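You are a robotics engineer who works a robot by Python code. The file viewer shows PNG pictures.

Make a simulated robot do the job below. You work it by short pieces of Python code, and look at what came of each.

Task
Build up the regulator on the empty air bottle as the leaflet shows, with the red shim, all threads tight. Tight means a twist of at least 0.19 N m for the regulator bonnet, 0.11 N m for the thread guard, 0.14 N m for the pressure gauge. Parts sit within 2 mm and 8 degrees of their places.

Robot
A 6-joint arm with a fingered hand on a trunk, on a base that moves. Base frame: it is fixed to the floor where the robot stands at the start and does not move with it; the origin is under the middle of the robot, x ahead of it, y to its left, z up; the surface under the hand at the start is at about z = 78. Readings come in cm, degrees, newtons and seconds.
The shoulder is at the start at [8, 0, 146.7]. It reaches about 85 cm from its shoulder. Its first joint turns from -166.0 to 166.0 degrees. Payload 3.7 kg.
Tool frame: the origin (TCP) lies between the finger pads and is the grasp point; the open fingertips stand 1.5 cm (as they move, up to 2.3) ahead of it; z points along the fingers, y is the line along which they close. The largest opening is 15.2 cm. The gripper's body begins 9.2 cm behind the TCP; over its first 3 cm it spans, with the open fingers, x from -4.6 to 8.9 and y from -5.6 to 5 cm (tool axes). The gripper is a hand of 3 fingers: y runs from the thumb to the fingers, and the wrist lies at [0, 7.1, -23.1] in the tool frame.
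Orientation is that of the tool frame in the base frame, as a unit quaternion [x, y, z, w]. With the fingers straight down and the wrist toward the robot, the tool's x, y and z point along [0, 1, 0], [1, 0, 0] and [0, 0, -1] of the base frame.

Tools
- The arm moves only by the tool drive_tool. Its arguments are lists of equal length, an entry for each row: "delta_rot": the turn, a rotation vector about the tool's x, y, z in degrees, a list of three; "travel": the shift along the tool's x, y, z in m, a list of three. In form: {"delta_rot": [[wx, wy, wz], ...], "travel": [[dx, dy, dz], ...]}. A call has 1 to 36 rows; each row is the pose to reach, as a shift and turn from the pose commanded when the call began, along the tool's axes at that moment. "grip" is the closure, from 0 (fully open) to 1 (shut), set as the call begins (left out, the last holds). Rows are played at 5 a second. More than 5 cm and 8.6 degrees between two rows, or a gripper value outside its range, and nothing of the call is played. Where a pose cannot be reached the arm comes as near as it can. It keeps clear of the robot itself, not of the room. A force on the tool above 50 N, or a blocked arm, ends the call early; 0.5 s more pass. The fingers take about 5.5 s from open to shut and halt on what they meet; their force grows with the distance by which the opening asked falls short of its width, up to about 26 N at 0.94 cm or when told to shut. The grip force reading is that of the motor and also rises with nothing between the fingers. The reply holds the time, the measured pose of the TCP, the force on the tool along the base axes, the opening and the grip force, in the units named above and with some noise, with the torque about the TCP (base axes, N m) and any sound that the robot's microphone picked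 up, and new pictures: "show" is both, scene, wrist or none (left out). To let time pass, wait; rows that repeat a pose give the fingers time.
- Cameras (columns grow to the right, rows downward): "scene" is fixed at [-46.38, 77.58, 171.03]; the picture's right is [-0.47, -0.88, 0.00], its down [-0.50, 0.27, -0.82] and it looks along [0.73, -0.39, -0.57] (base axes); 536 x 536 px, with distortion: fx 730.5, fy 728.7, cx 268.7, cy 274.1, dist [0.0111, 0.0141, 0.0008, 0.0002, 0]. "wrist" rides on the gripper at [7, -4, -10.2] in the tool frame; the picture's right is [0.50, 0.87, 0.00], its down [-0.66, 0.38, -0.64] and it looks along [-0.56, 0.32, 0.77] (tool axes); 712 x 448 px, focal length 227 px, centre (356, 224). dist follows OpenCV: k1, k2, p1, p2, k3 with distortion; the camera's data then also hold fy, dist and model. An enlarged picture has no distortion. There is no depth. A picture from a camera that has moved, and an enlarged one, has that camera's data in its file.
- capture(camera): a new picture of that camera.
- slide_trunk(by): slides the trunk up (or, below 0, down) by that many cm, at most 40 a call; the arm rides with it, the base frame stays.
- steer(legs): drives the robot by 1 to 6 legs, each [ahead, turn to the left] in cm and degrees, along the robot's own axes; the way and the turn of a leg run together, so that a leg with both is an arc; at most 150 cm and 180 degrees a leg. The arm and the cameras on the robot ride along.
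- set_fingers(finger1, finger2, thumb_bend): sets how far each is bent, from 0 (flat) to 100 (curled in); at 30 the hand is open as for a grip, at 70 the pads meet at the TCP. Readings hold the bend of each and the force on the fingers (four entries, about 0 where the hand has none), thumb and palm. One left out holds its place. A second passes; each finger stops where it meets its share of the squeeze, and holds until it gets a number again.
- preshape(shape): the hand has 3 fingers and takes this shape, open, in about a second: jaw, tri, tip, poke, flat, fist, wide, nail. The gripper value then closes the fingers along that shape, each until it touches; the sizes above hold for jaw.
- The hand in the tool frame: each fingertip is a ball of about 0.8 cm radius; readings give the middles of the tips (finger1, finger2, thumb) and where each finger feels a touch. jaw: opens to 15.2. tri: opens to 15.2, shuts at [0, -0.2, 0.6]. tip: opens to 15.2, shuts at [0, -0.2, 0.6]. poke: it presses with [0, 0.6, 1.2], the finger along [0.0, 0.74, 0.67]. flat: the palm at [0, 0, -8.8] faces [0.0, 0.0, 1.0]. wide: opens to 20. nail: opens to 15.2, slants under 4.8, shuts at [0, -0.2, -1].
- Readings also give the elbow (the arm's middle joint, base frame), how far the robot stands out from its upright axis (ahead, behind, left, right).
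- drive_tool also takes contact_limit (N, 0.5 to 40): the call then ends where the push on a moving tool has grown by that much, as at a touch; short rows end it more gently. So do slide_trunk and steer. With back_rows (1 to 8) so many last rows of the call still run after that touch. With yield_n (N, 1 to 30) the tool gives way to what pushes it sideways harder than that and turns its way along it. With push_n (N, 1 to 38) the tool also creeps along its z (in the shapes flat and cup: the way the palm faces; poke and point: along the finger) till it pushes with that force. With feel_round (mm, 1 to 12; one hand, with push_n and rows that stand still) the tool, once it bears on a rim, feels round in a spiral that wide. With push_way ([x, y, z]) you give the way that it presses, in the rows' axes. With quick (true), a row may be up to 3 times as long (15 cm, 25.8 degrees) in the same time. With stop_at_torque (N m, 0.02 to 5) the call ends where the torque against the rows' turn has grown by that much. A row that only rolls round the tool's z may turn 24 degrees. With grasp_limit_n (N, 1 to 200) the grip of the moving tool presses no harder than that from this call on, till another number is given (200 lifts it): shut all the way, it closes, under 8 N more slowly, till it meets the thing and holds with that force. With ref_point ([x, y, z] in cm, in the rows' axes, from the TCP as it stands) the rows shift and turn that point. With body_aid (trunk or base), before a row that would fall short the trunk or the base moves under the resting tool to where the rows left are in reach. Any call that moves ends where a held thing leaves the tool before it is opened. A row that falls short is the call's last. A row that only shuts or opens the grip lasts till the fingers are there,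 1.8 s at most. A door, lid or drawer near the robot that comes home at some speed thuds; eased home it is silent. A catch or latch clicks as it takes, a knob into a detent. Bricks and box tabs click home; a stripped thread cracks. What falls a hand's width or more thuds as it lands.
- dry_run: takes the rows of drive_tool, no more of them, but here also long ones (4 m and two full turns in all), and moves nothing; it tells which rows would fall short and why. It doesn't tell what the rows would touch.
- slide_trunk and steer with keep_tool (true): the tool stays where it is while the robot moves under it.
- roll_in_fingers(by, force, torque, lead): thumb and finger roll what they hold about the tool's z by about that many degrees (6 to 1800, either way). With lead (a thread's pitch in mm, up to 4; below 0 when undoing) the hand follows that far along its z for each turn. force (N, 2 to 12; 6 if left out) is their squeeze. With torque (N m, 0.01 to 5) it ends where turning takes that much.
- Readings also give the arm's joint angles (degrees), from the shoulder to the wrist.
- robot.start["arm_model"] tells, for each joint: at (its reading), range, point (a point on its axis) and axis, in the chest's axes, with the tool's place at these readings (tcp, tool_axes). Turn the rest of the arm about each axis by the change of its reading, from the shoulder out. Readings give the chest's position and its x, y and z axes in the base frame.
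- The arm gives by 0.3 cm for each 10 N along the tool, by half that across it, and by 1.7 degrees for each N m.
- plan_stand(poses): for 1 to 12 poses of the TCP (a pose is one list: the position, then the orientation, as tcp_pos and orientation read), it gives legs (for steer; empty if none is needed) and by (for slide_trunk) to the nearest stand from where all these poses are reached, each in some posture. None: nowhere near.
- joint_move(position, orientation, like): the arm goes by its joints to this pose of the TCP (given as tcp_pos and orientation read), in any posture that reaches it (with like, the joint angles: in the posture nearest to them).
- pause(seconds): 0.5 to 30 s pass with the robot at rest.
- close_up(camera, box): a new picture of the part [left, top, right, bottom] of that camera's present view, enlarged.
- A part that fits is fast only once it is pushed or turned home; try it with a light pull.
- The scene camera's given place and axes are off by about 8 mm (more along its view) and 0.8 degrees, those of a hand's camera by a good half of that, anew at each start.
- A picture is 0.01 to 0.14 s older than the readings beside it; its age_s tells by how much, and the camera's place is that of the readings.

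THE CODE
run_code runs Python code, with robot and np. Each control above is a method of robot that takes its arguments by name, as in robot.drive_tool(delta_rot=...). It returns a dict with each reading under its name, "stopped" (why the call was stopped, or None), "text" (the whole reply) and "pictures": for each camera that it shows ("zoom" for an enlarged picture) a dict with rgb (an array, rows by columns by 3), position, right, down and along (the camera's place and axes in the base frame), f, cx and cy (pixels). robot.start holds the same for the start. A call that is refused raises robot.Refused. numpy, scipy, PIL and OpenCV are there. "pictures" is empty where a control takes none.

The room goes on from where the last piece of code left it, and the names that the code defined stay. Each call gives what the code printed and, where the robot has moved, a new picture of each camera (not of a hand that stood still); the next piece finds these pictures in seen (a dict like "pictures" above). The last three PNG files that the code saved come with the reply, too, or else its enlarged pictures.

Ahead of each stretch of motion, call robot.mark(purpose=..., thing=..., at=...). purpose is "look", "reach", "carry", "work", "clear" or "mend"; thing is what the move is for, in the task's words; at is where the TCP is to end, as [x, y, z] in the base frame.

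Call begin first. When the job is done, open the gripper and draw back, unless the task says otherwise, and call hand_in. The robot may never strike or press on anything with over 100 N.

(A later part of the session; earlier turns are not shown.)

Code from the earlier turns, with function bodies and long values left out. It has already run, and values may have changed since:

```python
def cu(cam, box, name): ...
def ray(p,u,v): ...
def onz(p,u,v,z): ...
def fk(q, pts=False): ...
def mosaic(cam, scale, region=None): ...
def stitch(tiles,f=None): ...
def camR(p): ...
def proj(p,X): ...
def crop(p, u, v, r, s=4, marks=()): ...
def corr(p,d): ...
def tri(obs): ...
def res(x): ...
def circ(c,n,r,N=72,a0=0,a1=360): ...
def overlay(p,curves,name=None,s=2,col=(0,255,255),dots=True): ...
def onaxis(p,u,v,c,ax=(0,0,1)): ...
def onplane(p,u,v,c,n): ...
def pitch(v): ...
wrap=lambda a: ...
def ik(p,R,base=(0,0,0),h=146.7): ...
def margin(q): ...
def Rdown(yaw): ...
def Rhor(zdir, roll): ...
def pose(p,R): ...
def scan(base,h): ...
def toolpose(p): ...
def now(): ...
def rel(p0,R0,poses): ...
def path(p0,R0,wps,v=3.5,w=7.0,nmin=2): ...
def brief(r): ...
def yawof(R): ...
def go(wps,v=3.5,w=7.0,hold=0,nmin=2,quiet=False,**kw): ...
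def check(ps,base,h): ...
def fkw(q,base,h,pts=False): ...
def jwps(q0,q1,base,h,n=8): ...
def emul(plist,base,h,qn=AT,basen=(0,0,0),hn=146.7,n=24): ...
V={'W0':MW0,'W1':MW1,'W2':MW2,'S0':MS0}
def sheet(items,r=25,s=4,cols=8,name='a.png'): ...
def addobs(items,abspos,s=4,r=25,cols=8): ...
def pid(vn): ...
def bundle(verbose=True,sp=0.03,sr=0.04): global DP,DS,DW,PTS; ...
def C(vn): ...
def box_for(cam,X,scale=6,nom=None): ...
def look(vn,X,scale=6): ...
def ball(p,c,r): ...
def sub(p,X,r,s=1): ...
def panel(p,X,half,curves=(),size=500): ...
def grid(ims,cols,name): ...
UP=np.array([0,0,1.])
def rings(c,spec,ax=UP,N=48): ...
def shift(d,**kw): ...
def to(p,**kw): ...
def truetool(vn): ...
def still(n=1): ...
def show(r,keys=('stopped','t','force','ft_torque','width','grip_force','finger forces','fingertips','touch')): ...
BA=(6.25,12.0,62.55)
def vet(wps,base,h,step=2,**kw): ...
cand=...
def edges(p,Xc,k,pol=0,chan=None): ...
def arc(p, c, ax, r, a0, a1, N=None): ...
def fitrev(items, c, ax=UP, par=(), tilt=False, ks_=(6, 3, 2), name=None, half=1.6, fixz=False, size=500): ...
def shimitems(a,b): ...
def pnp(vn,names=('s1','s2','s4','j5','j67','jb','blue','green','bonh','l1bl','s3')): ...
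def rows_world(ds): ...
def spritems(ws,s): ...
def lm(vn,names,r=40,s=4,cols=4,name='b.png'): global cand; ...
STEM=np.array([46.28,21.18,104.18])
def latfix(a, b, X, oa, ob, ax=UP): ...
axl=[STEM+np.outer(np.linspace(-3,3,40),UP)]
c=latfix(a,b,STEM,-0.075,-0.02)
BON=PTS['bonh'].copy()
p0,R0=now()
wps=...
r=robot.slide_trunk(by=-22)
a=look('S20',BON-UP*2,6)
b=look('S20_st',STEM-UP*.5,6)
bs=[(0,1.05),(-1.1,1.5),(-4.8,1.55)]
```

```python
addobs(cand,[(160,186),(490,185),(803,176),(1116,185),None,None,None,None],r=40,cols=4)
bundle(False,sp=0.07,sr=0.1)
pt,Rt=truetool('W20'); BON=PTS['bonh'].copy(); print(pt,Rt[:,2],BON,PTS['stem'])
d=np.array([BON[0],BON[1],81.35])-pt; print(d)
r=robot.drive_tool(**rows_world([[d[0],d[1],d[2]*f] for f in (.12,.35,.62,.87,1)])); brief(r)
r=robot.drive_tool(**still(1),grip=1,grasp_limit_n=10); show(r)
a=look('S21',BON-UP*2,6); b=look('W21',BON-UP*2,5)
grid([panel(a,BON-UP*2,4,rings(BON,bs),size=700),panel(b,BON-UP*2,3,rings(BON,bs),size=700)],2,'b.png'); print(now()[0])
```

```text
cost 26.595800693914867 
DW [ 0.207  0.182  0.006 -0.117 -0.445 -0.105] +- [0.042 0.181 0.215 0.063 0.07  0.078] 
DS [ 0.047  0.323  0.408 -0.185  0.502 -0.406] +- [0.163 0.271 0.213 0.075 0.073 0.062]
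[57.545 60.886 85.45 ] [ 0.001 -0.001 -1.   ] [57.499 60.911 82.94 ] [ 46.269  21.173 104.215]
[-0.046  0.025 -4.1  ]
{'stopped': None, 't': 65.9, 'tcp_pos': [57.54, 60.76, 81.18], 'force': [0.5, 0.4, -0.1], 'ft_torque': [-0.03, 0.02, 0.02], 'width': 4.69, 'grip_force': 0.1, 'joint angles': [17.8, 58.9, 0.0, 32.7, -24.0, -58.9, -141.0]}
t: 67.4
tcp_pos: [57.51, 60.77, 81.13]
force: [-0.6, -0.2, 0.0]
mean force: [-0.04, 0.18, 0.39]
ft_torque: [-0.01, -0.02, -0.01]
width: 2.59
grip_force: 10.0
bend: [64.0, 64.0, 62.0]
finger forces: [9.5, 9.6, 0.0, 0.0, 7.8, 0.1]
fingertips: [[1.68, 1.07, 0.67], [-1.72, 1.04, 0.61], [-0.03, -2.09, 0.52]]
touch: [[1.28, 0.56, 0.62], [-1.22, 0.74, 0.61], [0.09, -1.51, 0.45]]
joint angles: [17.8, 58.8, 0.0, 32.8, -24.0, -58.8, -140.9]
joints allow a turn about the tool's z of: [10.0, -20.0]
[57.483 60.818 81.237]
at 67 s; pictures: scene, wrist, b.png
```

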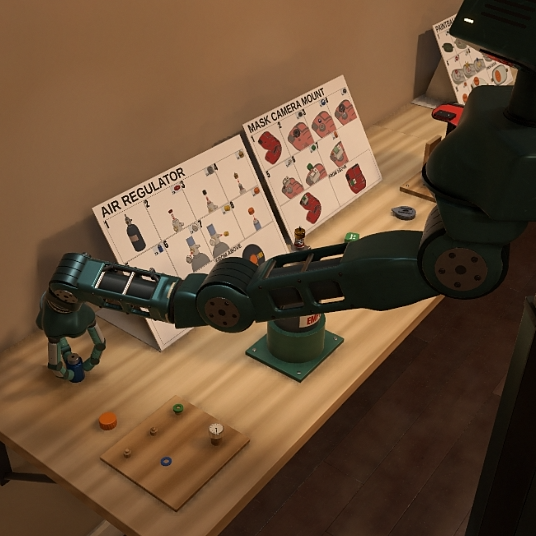

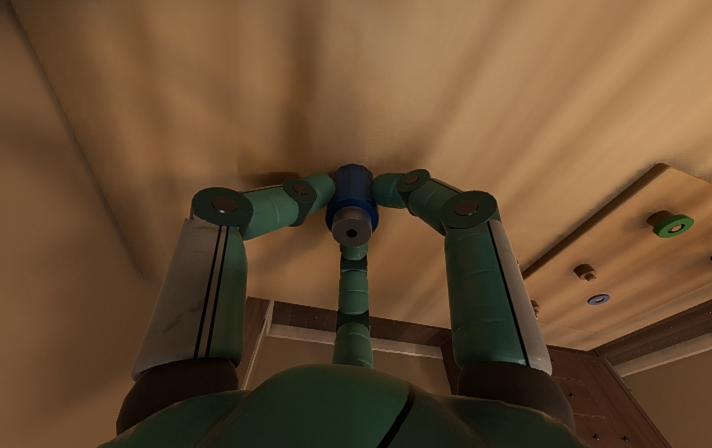

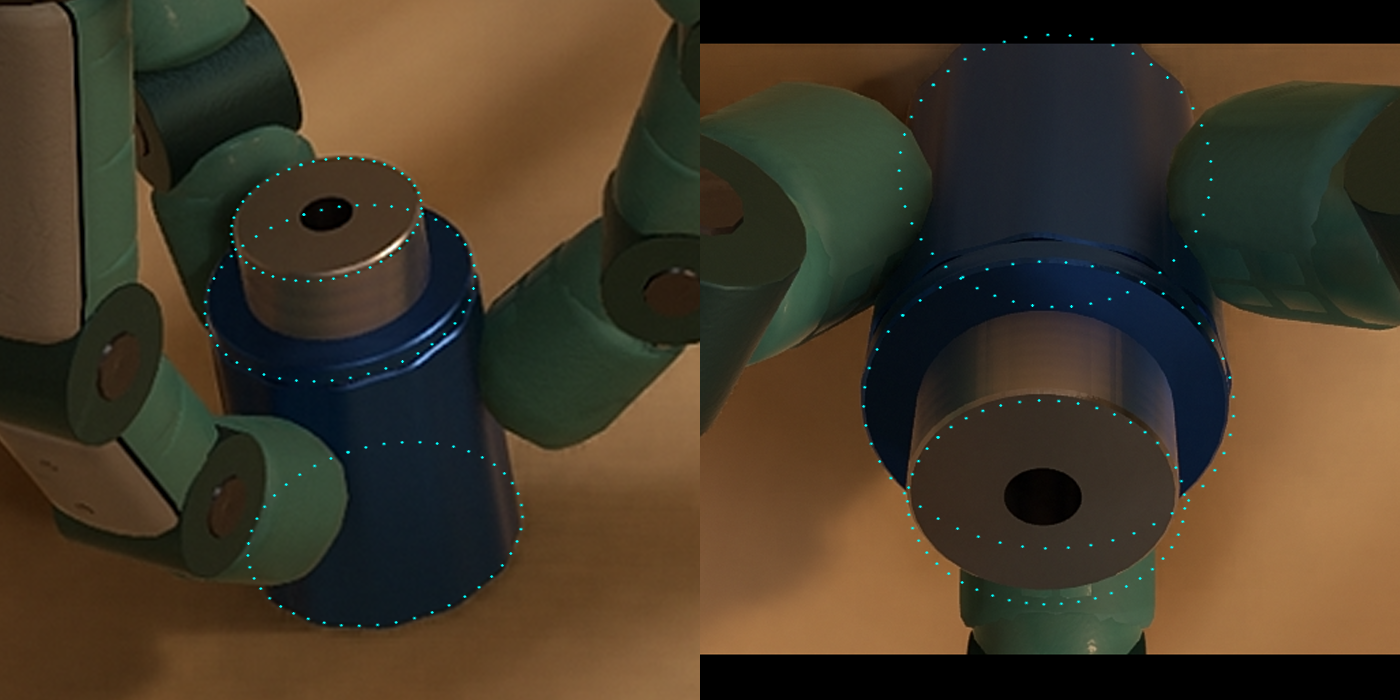

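```python
STEM=np.array([46.27,21.165,104.2]); axl=[STEM+np.outer(np.linspace(-5,8,66),UP)]
robot.mark(purpose='carry',thing='regulator bonnet',at=[46.27,21.17,104.9])
r=robot.slide_trunk(by=26); brief(r); H=r['chest position'][2]; print(H,r['finger forces'])
p0,R0=now()
wps=[((52,47,109),Rdown(181)),((48,30,110.3),Rdown(165)),((46.4,22,110.2),Rdown(158.5)),((STEM[0],STEM[1],109.4),Rdown(158))]
ps=path(p0,R0,wps,v=3); print(min(margin(ik(p,R,BA,H)[0]) for p,R in ps))
if r['stopped'] is None:
    r=go(wps,v=3,quiet=True); show(r)
a=look('S22',STEM+UP*2,6); b=look('W22',STEM+UP*2.5,4)
grid([panel(a,STEM+UP*2,5.5,axl,size=800),panel(b,STEM+UP*2.5,4,axl,size=800)],2,'b.png')
```

```text
{'stopped': None, 't': 71.1, 'tcp_pos': [57.43, 60.9, 107.11], 'force': [-0.8, -0.5, 0.5], 'ft_torque': [0.02, -0.01, 0.04], 'width': 2.58, 'grip_force': 9.9, 'joint angles': [17.8, 58.6, 0.0, 33.1, -24.0, -59.0, -140.9]}
147.67 [9.6, 9.4, 0.0, 0.0, 7.9, 0.0]
10.669492157062749
{'stopped': None, 't': 75.0, 'tcp_pos': [46.25, 20.81, 109.6], 'force': [0.6, -0.8, 0.5], 'ft_torque': [-0.02, -0.01, -0.03], 'width': 2.54, 'grip_force': 9.9, 'joint angles': [54.0, 12.0, 0.0, 127.6, -19.8, -103.1, -160.4]}
now [ 46.105  20.89  109.786] err [-0.165 -0.275  0.386] rot err [-0.272  0.201 -0.113]
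t: 75.0
tcp_pos: [46.25, 20.81, 109.6]
force: [0.6, -0.8, 0.5]
ft_torque: [-0.02, -0.01, -0.03]
width: 2.54
grip_force: 9.9
bend: [64.0, 64.0, 63.0]
finger forces: [9.8, 9.4, 0.0, 0.0, 8.1, 0.0]
fingertips: [[1.68, 1.07, 0.67], [-1.72, 1.04, 0.61], [-0.03, -2.09, 0.52]]
touch: [[1.25, 0.65, 0.58], [-1.25, 0.73, 0.67], [0.11, -1.52, 0.52]]
joint angles: [54.0, 12.0, 0.0, 127.6, -19.8, -103.1, -160.4]
joints allow a turn about the tool's z of: [30.0, -10.0]
at 75 s; pictures: scene, wrist, b.png
```

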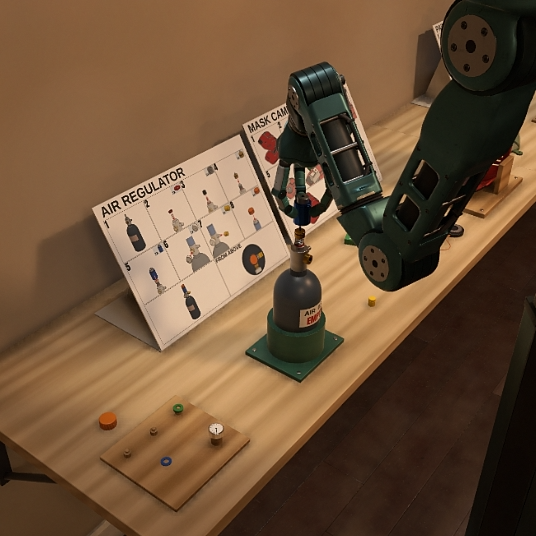

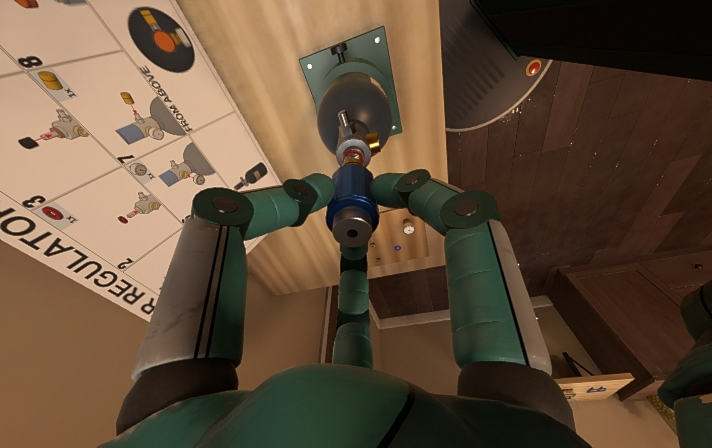

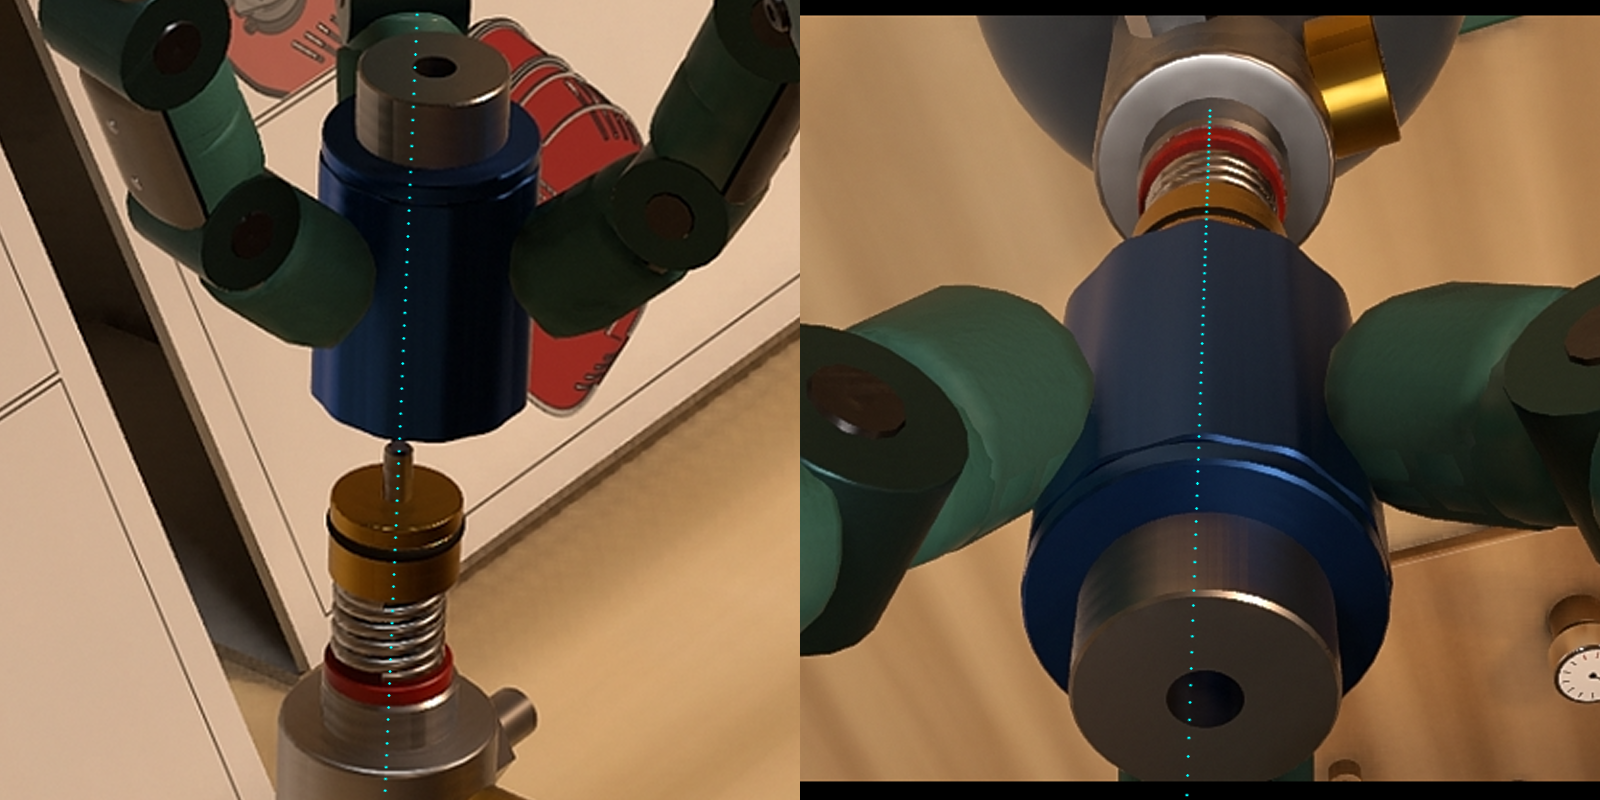

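```python
c=latfix(a,b,STEM,0.25,0.0); print(c)
r=robot.drive_tool(**rows_world([c*.5-UP*.3,c-UP*.8,c-UP*1.25,c-UP*1.5])); brief(r)
def bonlook(tag,ztop,size=800):
    global a,b
    X=np.array([STEM[0],STEM[1],ztop])
    a=look('S'+tag,X-UP*3.5,6); b=look('W'+tag,X-UP*3.5,4)
    grid([panel(a,X-UP*4,5,axl,size=size),panel(b,X-UP*3.3,4,axl,size=size)],2,'b.png')
bonlook('23',109.8)
```

```text
[-0.029  0.31  -0.   ]
{'stopped': None, 't': 76.3, 'tcp_pos': [46.37, 21.3, 107.97], 'force': [-0.2, -0.1, -0.5], 'ft_torque': [0.0, -0.02, 0.04], 'width': 2.54, 'grip_force': 10.0, 'joint angles': [53.3, 10.3, 0.0, 125.8, -20.0, -99.9, -158.8]}
at 76 s; pictures: scene, wrist, b.png
```

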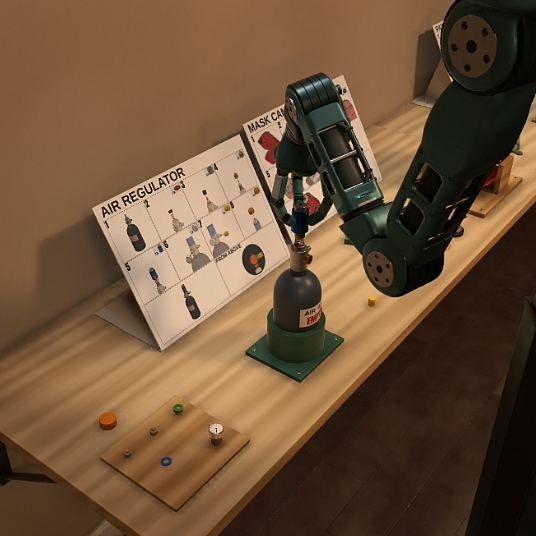

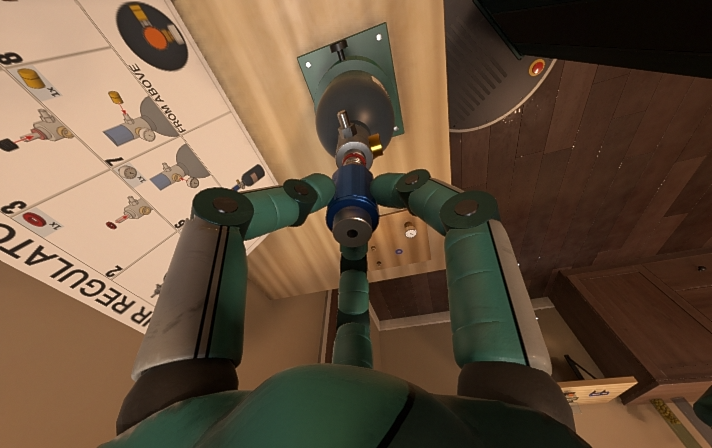

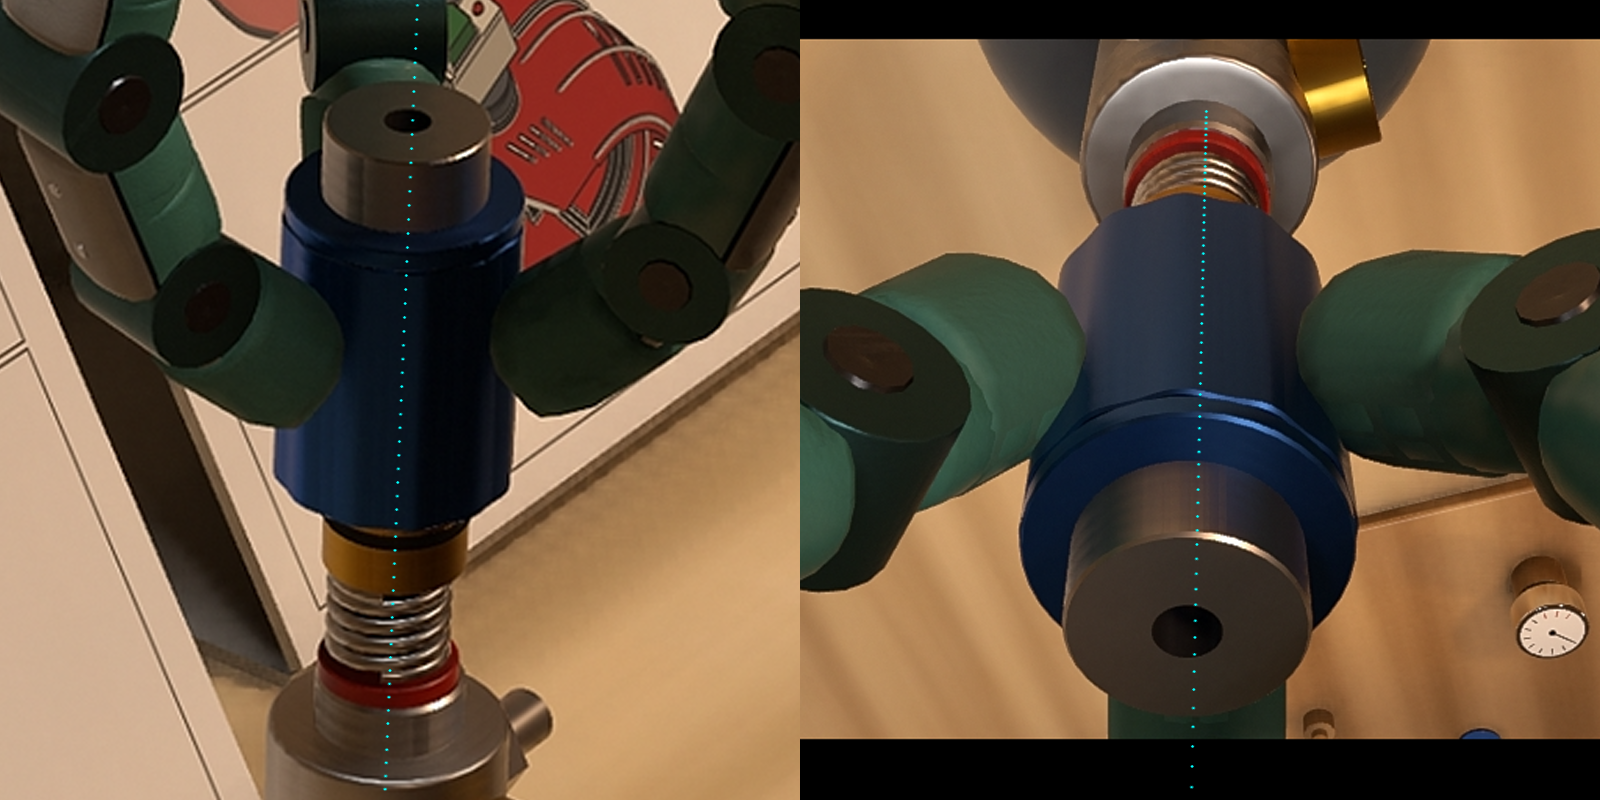

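```python
c=latfix(a,b,STEM,-0.065,-0.05); print(c)
r=robot.drive_tool(**rows_world([c-UP*z for z in (0.12,0.3,0.55,0.9,1.3,1.7,2.1,2.45,2.75,3.0,3.2,3.35,3.5,3.65,3.8)]),contact_limit=4); show(r)
bonlook('24',106.5); print(now()[0])
```

```text
[-0.045 -0.049 -0.   ]
t: 79.5
tcp_pos: [46.24, 21.13, 105.0]
force: [-0.4, -0.3, 1.6]
ft_torque: [0.0, 0.06, 0.01]
width: 2.6
grip_force: 10.3
bend: [64.0, 64.0, 62.0]
finger forces: [10.0, 9.6, 0.0, 0.0, 8.8, 0.0]
fingertips: [[1.68, 1.07, 0.67], [-1.72, 1.04, 0.61], [-0.03, -2.09, 0.52]]
touch: [[1.21, 0.65, 0.54], [-1.14, 0.69, 0.66], [0.05, -1.52, 0.56]]
joint angles: [53.4, 7.0, 0.0, 122.1, -19.7, -93.2, -156.4]
joints allow a turn about the tool's z of: [50.0, -10.0]
stopped in row 14: the force on the tool changed by as much as was asked; the commanded pose now lies on the row's line, as far along as the tool got
[ 46.182  21.246 105.018]
at 79 s; pictures: scene, wrist, b.png
```

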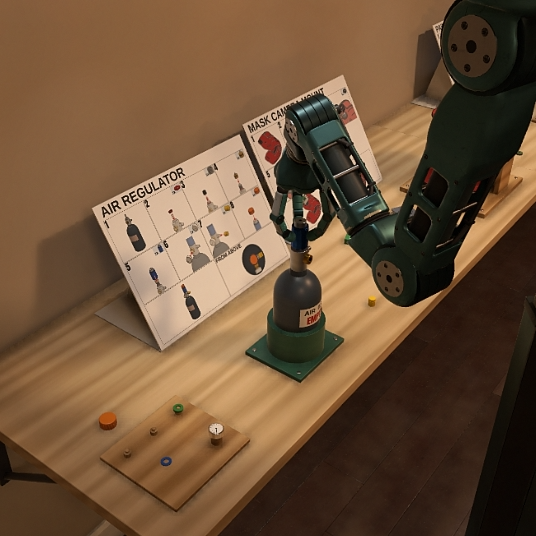

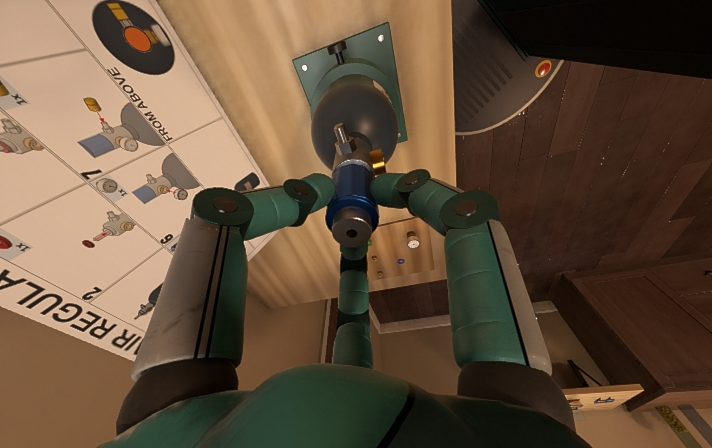

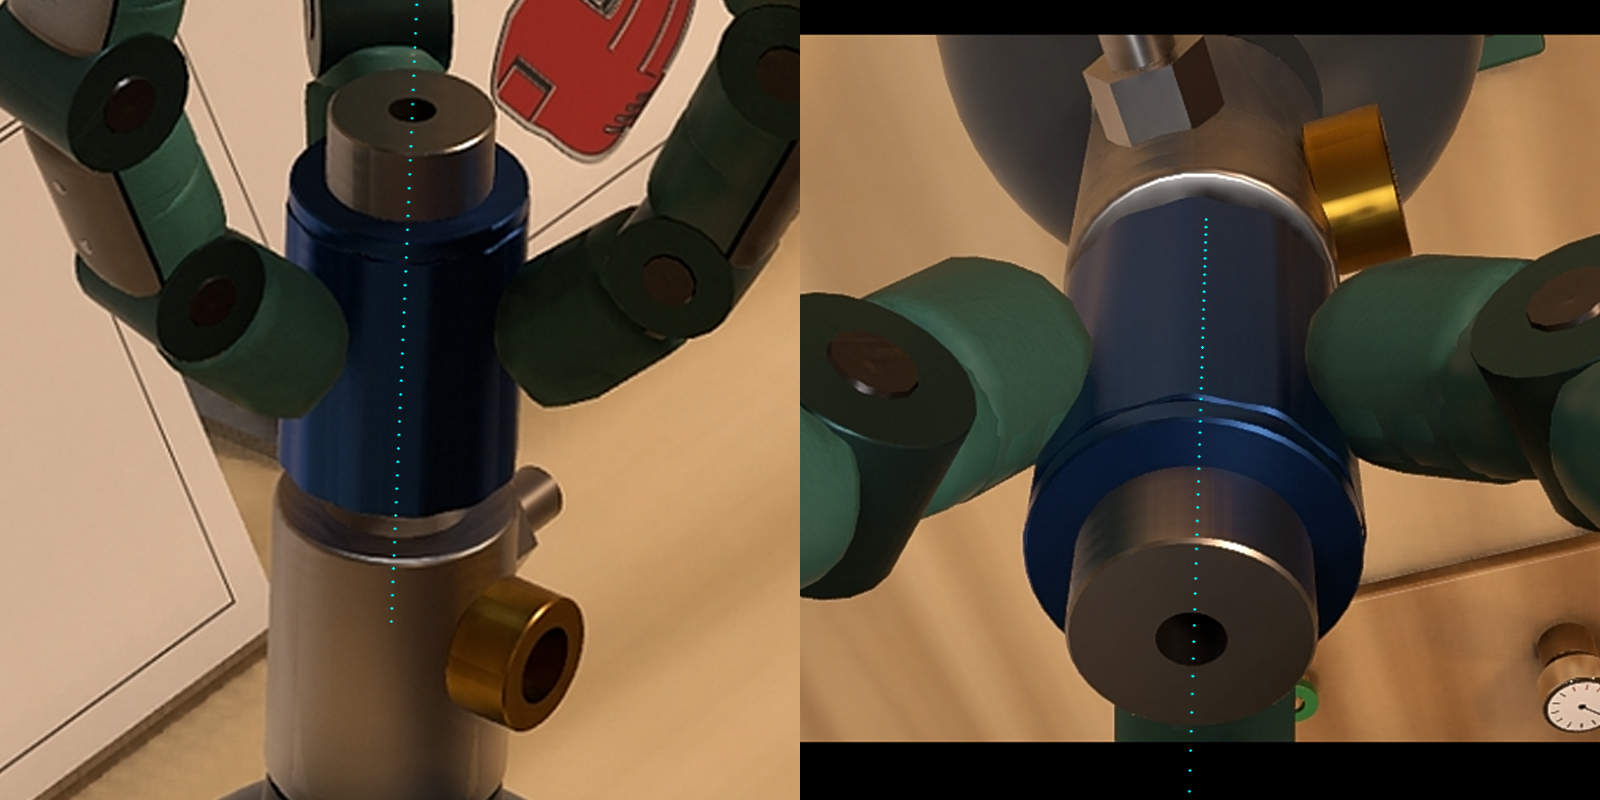

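```python
def topz(tag,z0,r=1.05,name=None):
    X=np.array([STEM[0],STEM[1],z0]); s=look('S'+tag,np.array([STEM[0],STEM[1],103.5]),6)
    import io,contextlib
    with contextlib.redirect_stdout(io.StringIO()):
        cc,_,pr=fitrev([(s,lambda q:(0,q[0]),0,354)],X,par=(.29,),ks_=(5,3,2),name=name)
    P=onaxis(s,*proj(s,cc)[0],STEM[:2]); return P
print(topz('24t',106.6,name='a.png'))
robot.mark(purpose='work',thing='regulator bonnet',at=[46.27,21.17,104.3])
def spin(deg,step=8,dz=0,**kw):
    n=max(2,int(np.ceil(abs(deg)/step)))
    return robot.drive_tool(delta_rot=[[0,0,deg*(i+1)/n] for i in range(n)],travel=[[0,0,dz*(i+1)/n/100] for i in range(n)],**kw)
r=spin(45,step=6,push_n=4,stop_at_torque=0.15); show(r)
print(topz('25t',106.6)); bonlook('25',106.5); print(now()[0])
```

```text
[ 46.266  21.159 106.709]
t: 81.6
tcp_pos: [46.22, 21.26, 104.89]
force: [-0.3, 0.0, 2.7]
ft_torque: [0.06, 0.01, 0.03]
width: 2.63
grip_force: 10.4
bend: [64.0, 64.0, 62.0]
finger forces: [10.1, 9.4, 0.1, 0.0, 9.1, 0.0]
fingertips: [[1.68, 1.07, 0.67], [-1.72, 1.04, 0.61], [-0.03, -2.09, 0.52]]
touch: [[1.28, 0.55, 0.51], [-1.18, 0.69, 0.56], [0.14, -1.48, 0.46]]
joint angles: [48.1, 13.6, 0.0, 112.7, -43.4, -112.0, -120.3]
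joints allow a turn about the tool's z of: [0.0, -60.0]
[ 46.267  21.161 106.689]
[ 46.153  21.27  105.003]
at 82 s; pictures: scene, wrist, a.png, b.png
```

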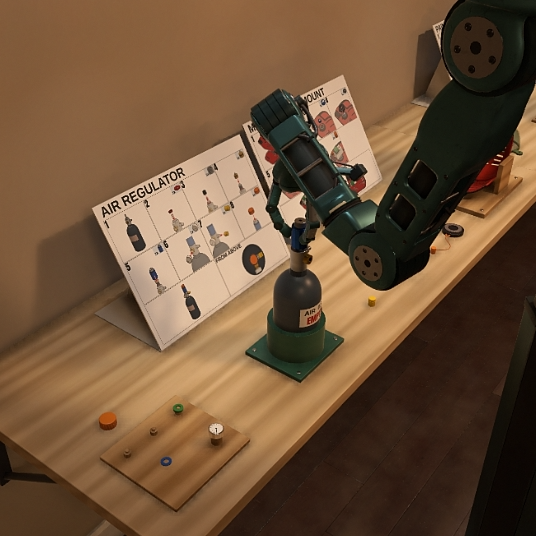

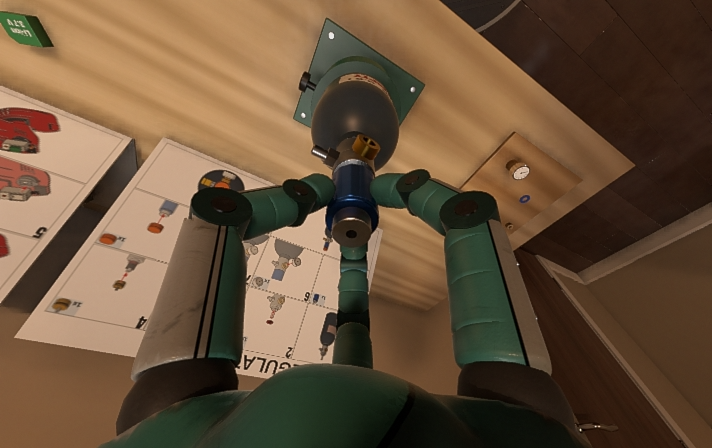

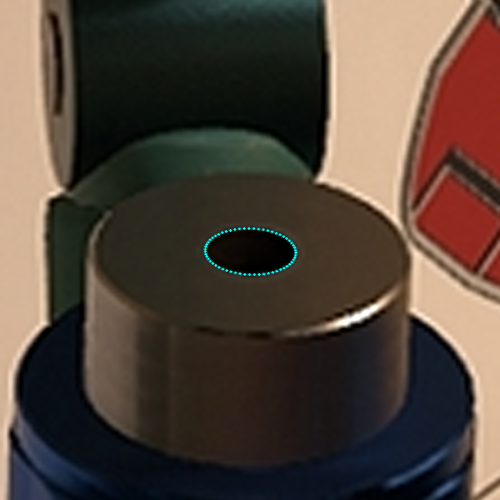

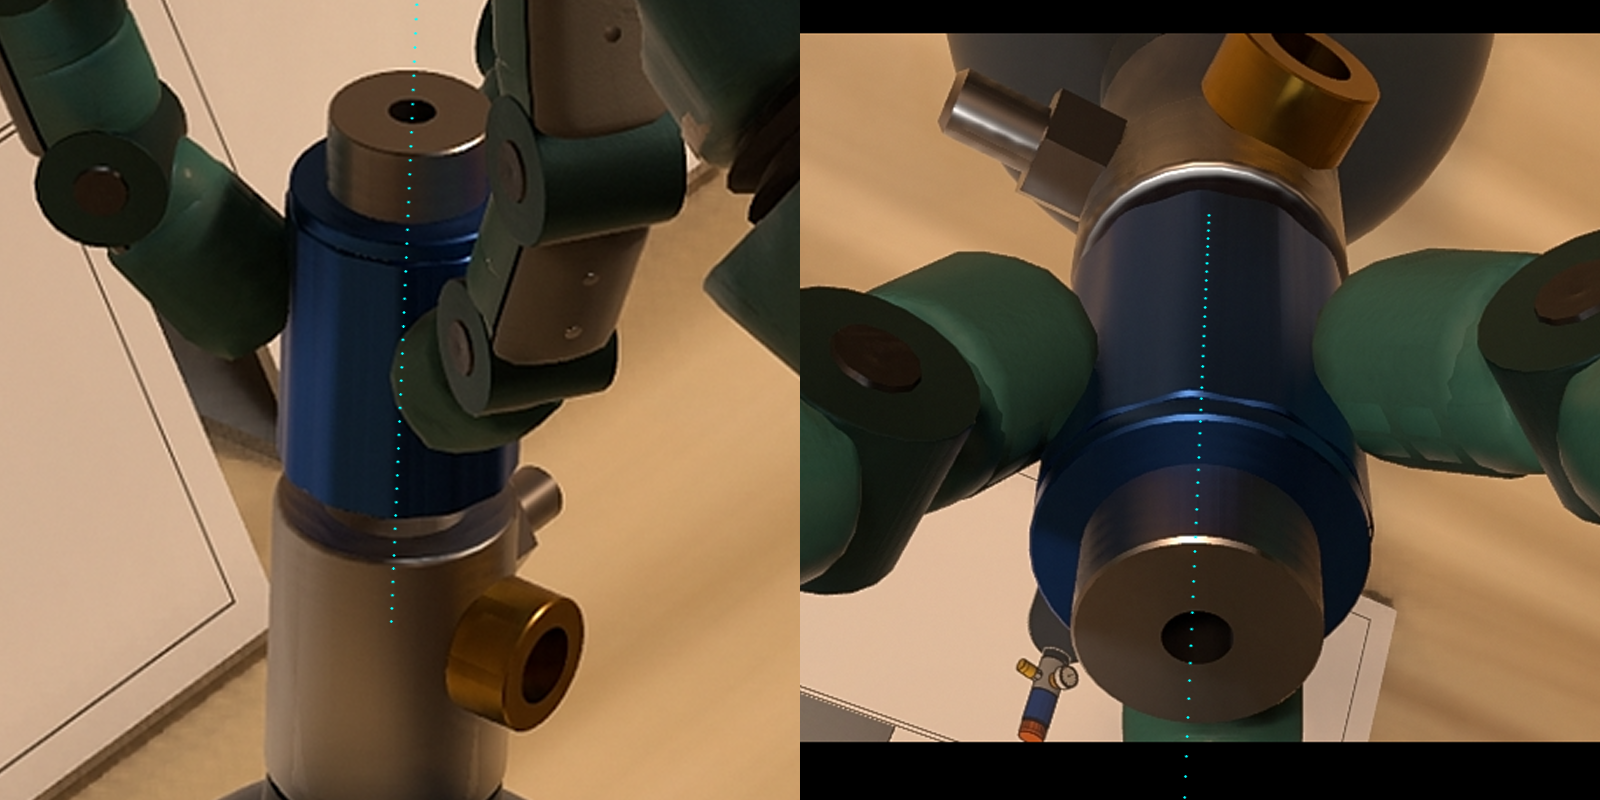

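```python
r=robot.roll_in_fingers(by=180,force=8,torque=0.25,lead=2.5); show(r)
print(topz('26t',106.6)); bonlook('26',106.5); p,R=now(); print(p,yawof(R))
```

```text
t: 82.8
tcp_pos: [46.23, 21.27, 104.9]
force: [0.1, 0.4, 3.1]
mean force: [0.49, 0.54, 3.34]
ft_torque: [0.02, 0.0, 0.04]
width: 2.57
grip_force: 8.2
bend: [64.0, 64.0, 62.0]
finger forces: [8.9, 9.1, 0.0, 0.0, 7.6, 0.1]
fingertips: [[1.68, 1.07, 0.67], [-1.72, 1.04, 0.61], [-0.04, -2.12, 0.58]]
touch: [[1.28, 0.56, 0.63], [-1.24, 0.71, 0.59], [0.15, -1.54, 0.56]]
joint angles: [48.1, 13.6, 0.0, 112.6, -43.4, -112.0, -120.3]
fingers rolled: 0.0
strokes: 0
stopped: the arm has no room for the strokes
[ 46.266  21.158 106.69 ]
[ 46.16   21.277 105.014] 112.72070004098686
at 83 s; pictures: scene, wrist, b.png
```

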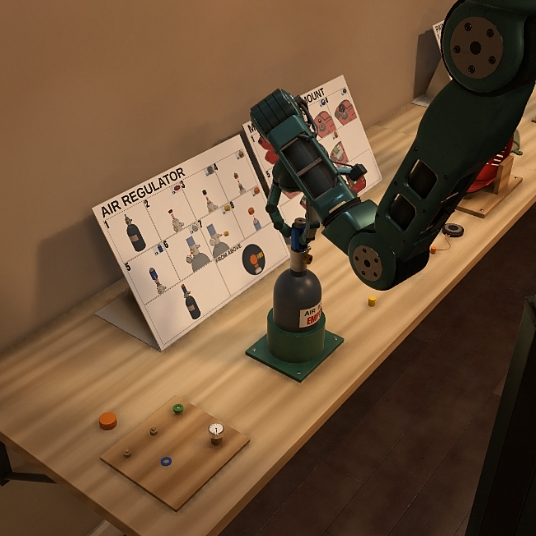

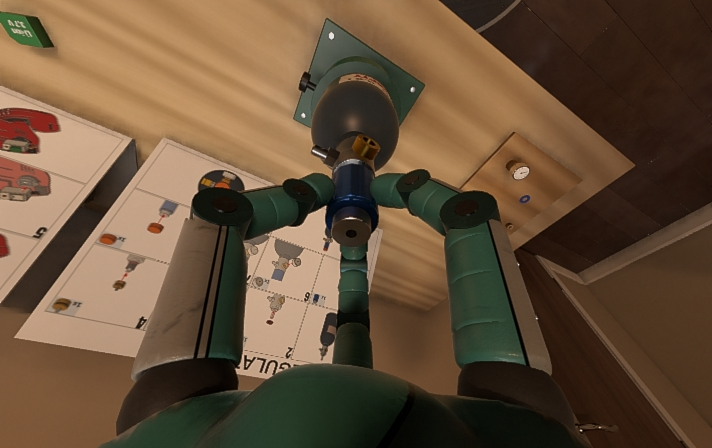

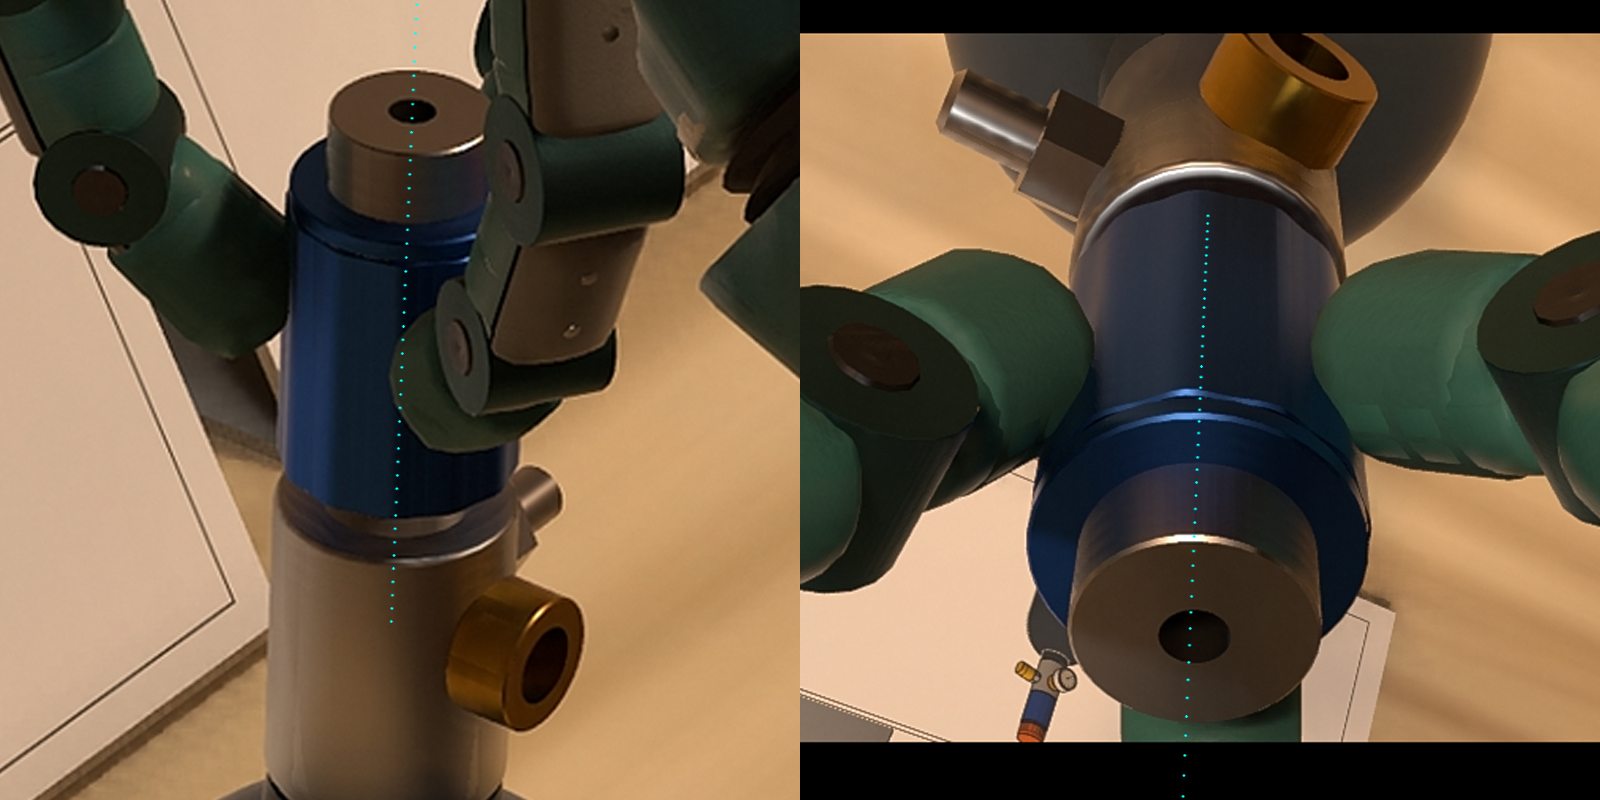

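```python
def back(s): return (BA[0]-s*np.cos(np.radians(BA[2])),BA[1]-s*np.sin(np.radians(BA[2])),BA[2])
def ranges(f,base,h,m=4,lo=-180,hi=360):
    ok=[]
    for a_ in range(lo,hi,2):
        qs=ik(*f(a_),base,h); ok.append((a_,qs[0]) if qs and margin(qs[0])>m and qs[0][3]>22 else None)
    out=[];cur=None
    for i,o in enumerate(ok):
        if o and cur and np.abs(o[1]-ok[i-1][1]).max()<30: cur[1]=o[0]
        elif o: cur=[o[0],o[0]]; out.append(cur)
        else: cur=None
    return out
ng=np.array([np.cos(np.radians(204.77)),np.sin(np.radians(204.77)),0]); nn=np.cross(UP,ng); Bc=np.array([STEM[0],STEM[1],99.5])
for s_ in (0,10,15,20,25,30):
    B_=back(s_); print(s_,np.round(B_,1),'top',ranges(lambda y:((46.27,21.17,104.6),Rdown(y)),B_,147.7,lo=0,hi=240))
    for h in (140,132,125,118): print('    h',h,'G',ranges(lambda y:(Bc+ng*3.9,Rhor(-ng,y)),B_,h,hi=180),'N',ranges(lambda y:(Bc+nn*6,Rhor(-nn,y)),B_,h,hi=180),'pickG',ranges(lambda y:((30.9,44.9,81.8),Rdown(y)),B_,h,lo=60,hi=260),'pickY',ranges(lambda y:((51,0,79.9),Rdown(y)),B_,h,lo=0,hi=360))
```

```text
0 [ 6.2 12.  62.6] top [[114, 170], [196, 238]]
    h 140 G [[-180, -132], [-82, -78], [-74, 86], [112, 178]] N [] pickG [[122, 222], [240, 258]] pickY [[48, 146], [164, 262]]
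    h 132 G [[-180, -94], [-90, 60], [90, 178]] N [[-100, -88], [-60, -48]] pickG [[146, 220], [242, 258]] pickY [[40, 144], [166, 270]]
    h 125 G [[-180, -110], [-106, -88], [82, 178]] N [[-120, -112], [-82, -70]] pickG [[166, 218], [244, 258]] pickY [[66, 142], [168, 244]]
    h 118 G [[-180, -146], [74, 178]] N [[-142, -128], [-100, -74]] pickG [[200, 214], [248, 258]] pickY [[86, 140], [170, 224]]
10 [ 1.6  3.1 62.6] top [[118, 182], [208, 238]]
    h 140 G [[-180, -180], [-138, 178]] N [] pickG [[86, 224], [242, 258]] pickY [[74, 160], [176, 260]]
    h 132 G [[-180, -176], [-144, 178]] N [[-100, -90], [-64, -6]] pickG [[134, 222], [244, 258]] pickY [[16, 18], [40, 158], [178, 296], [318, 318]]
    h 125 G [[-180, -172], [-148, -64], [34, 178]] N [[-138, -108], [-82, -40]] pickG [[154, 220], [246, 258]] pickY [[74, 156], [180, 260]]
    h 118 G [[-180, -164], [-154, -124], [82, 178]] N [[-156, -124], [-98, -50]] pickG [[176, 218], [250, 258]] pickY [[94, 152], [182, 240]]
15 [-0.7 -1.3 62.6] top [[114, 186], [212, 238]]
    h 140 G [[-150, 170]] N [] pickG [[140, 226], [244, 258]] pickY [[92, 166], [182, 254]]
    h 132 G [[-154, 174]] N [[-90, -86], [-62, -18]] pickG [[112, 224], [246, 258]] pickY [[44, 162], [184, 302]]
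    h 125 G [[-158, -28], [10, 178]] N [[-132, -106], [-82, -26]] pickG [[144, 222], [248, 258]] pickY [[76, 162], [186, 270]]
    h 118 G [[-180, -176], [-164, -96], [70, 178]] N [[-158, -120], [-96, -40]] pickG [[164, 220], [250, 258]] pickY [[96, 158], [188, 250]]
20 [-3.  -5.7 62.6] top [[108, 192], [216, 238]]
    h 140 G [[-156, 162]] N [] pickG [[182, 228], [244, 258]] pickY [[114, 170], [186, 244]]
    h 132 G [[-160, 166]] N [[-58, -44]] pickG [[140, 226], [246, 258]] pickY [[70, 168], [188, 288]]
    h 125 G [[-166, 170]] N [[-120, -102], [-78, -6]] pickG [[114, 224], [248, 258]] pickY [[72, 166], [190, 284]]
    h 118 G [[-172, -48], [42, 176]] N [[-150, -116], [-92, -26]] pickG [[148, 222], [250, 258]] pickY [[96, 164], [192, 262]]
25 [ -5.3 -10.2  62.6] top [[92, 196], [218, 238]]
    h 140 G [[-162, 154]] N [] pickG [] pickY [[140, 176], [190, 226]]
    h 132 G [[-166, 158]] N [] pickG [[182, 226], [246, 258]] pickY [[94, 174], [194, 272]]
    h 125 G [[-172, 164]] N [[-104, -96], [-74, -26]] pickG [[158, 224], [246, 258]] pickY [[66, 172], [194, 300]]
    h 118 G [[-178, 170]] N [[-136, -112], [-90, -6]] pickG [[140, 224], [248, 258]] pickY [[92, 170], [196, 274]]
30 [ -7.6 -14.6  62.6] top [[130, 198], [220, 238]]
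    h 140 G [[-166, 148]] N [] pickG [] pickY []
    h 132 G [[-170, 154]] N [] pickG [] pickY [[122, 178], [198, 254]]
    h 125 G [[-176, 158]] N [] pickG [[204, 228], [246, 258]] pickY [[94, 176], [198, 282]]
    h 118 G [[-180, 164], [178, 178]] N [[-114, -104], [-84, -30]] pickG [[182, 226], [248, 258]] pickY [[74, 176], [200, 300]]
at 83 s; pictures: none, as the robot has not moved
```

```python
r=robot.drive_tool(**still(1),grip=0.66); brief(r)
r=go([((STEM[0],STEM[1],105.0),Rdown(168))],w=8,quiet=True)
print(topz('27t',106.69))
r=robot.steer(legs=[[-24,0]],keep_tool=True); print(r['text'])
print(topz('28t',106.69)); bonlook('28',106.5); p,R=now(); print(p,yawof(R),R[:,2])
```

```text
{'stopped': None, 't': 84.2, 'tcp_pos': [46.25, 21.34, 104.69], 'force': [0.1, 0.0, -0.3], 'ft_torque': [0.01, -0.02, 0.01], 'width': 5.14, 'grip_force': 0.0, 'joint angles': [48.1, 13.4, 0.0, 112.4, -43.3, -111.7, -120.1]}
{'stopped': None, 't': 86.4, 'tcp_pos': [46.32, 21.03, 104.96], 'force': [-0.5, 0.4, 0.0], 'ft_torque': [0.02, 0.0, -0.01], 'width': 5.14, 'grip_force': 0.0, 'joint angles': [55.7, 6.3, 0.0, 123.1, -12.0, -91.0, -165.9]}
now [ 46.133  21.272 104.963] err [-0.137  0.107 -0.037] rot err [-0.154  0.088  0.221]
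[ 46.267  21.16  106.691]
t: 91.7
tcp_pos: [46.44, 21.01, 104.99]
orientation: [-0.628, 0.778, 0.0, -0.003]
force: [-0.2, -0.4, -0.2]
ft_torque: [-0.02, 0.02, 0.03]
width: 5.14
grip_force: 0.0
shape: tip
bend: [56.0, 56.0, 56.0]
finger forces: [0.1, 0.0, 0.1, 0.0, 0.1, 0.0]
fingertips: [[2.98, 1.65, 0.58], [-2.85, 1.68, 0.6], [0.08, -3.44, 0.57]]
joint angles: [31.1, 34.0, 0.0, 78.3, -26.6, -82.1, -140.2]
elbow: [17.61, 9.22, 121.26]
trunk travel left (down, up): [-83.7, 0.3]
robot x, y, heading: [-4.86, -9.3, 62.6]
stands out: [56.4, 26.8, 30.4, 39.5]
chest position: [-4.8, -9.23, 147.68]
chest axes: [[0.4624, 0.8866, -0.0001], [-0.8866, 0.4624, 0.0001], [0.0001, 0.0001, 1.0]]
[ 46.267  21.16  106.691]
[ 46.365  21.156 105.131] 167.8896296036422 [-0.001 -0.003 -1.   ]
at 92 s; pictures: scene, wrist, b.png
```

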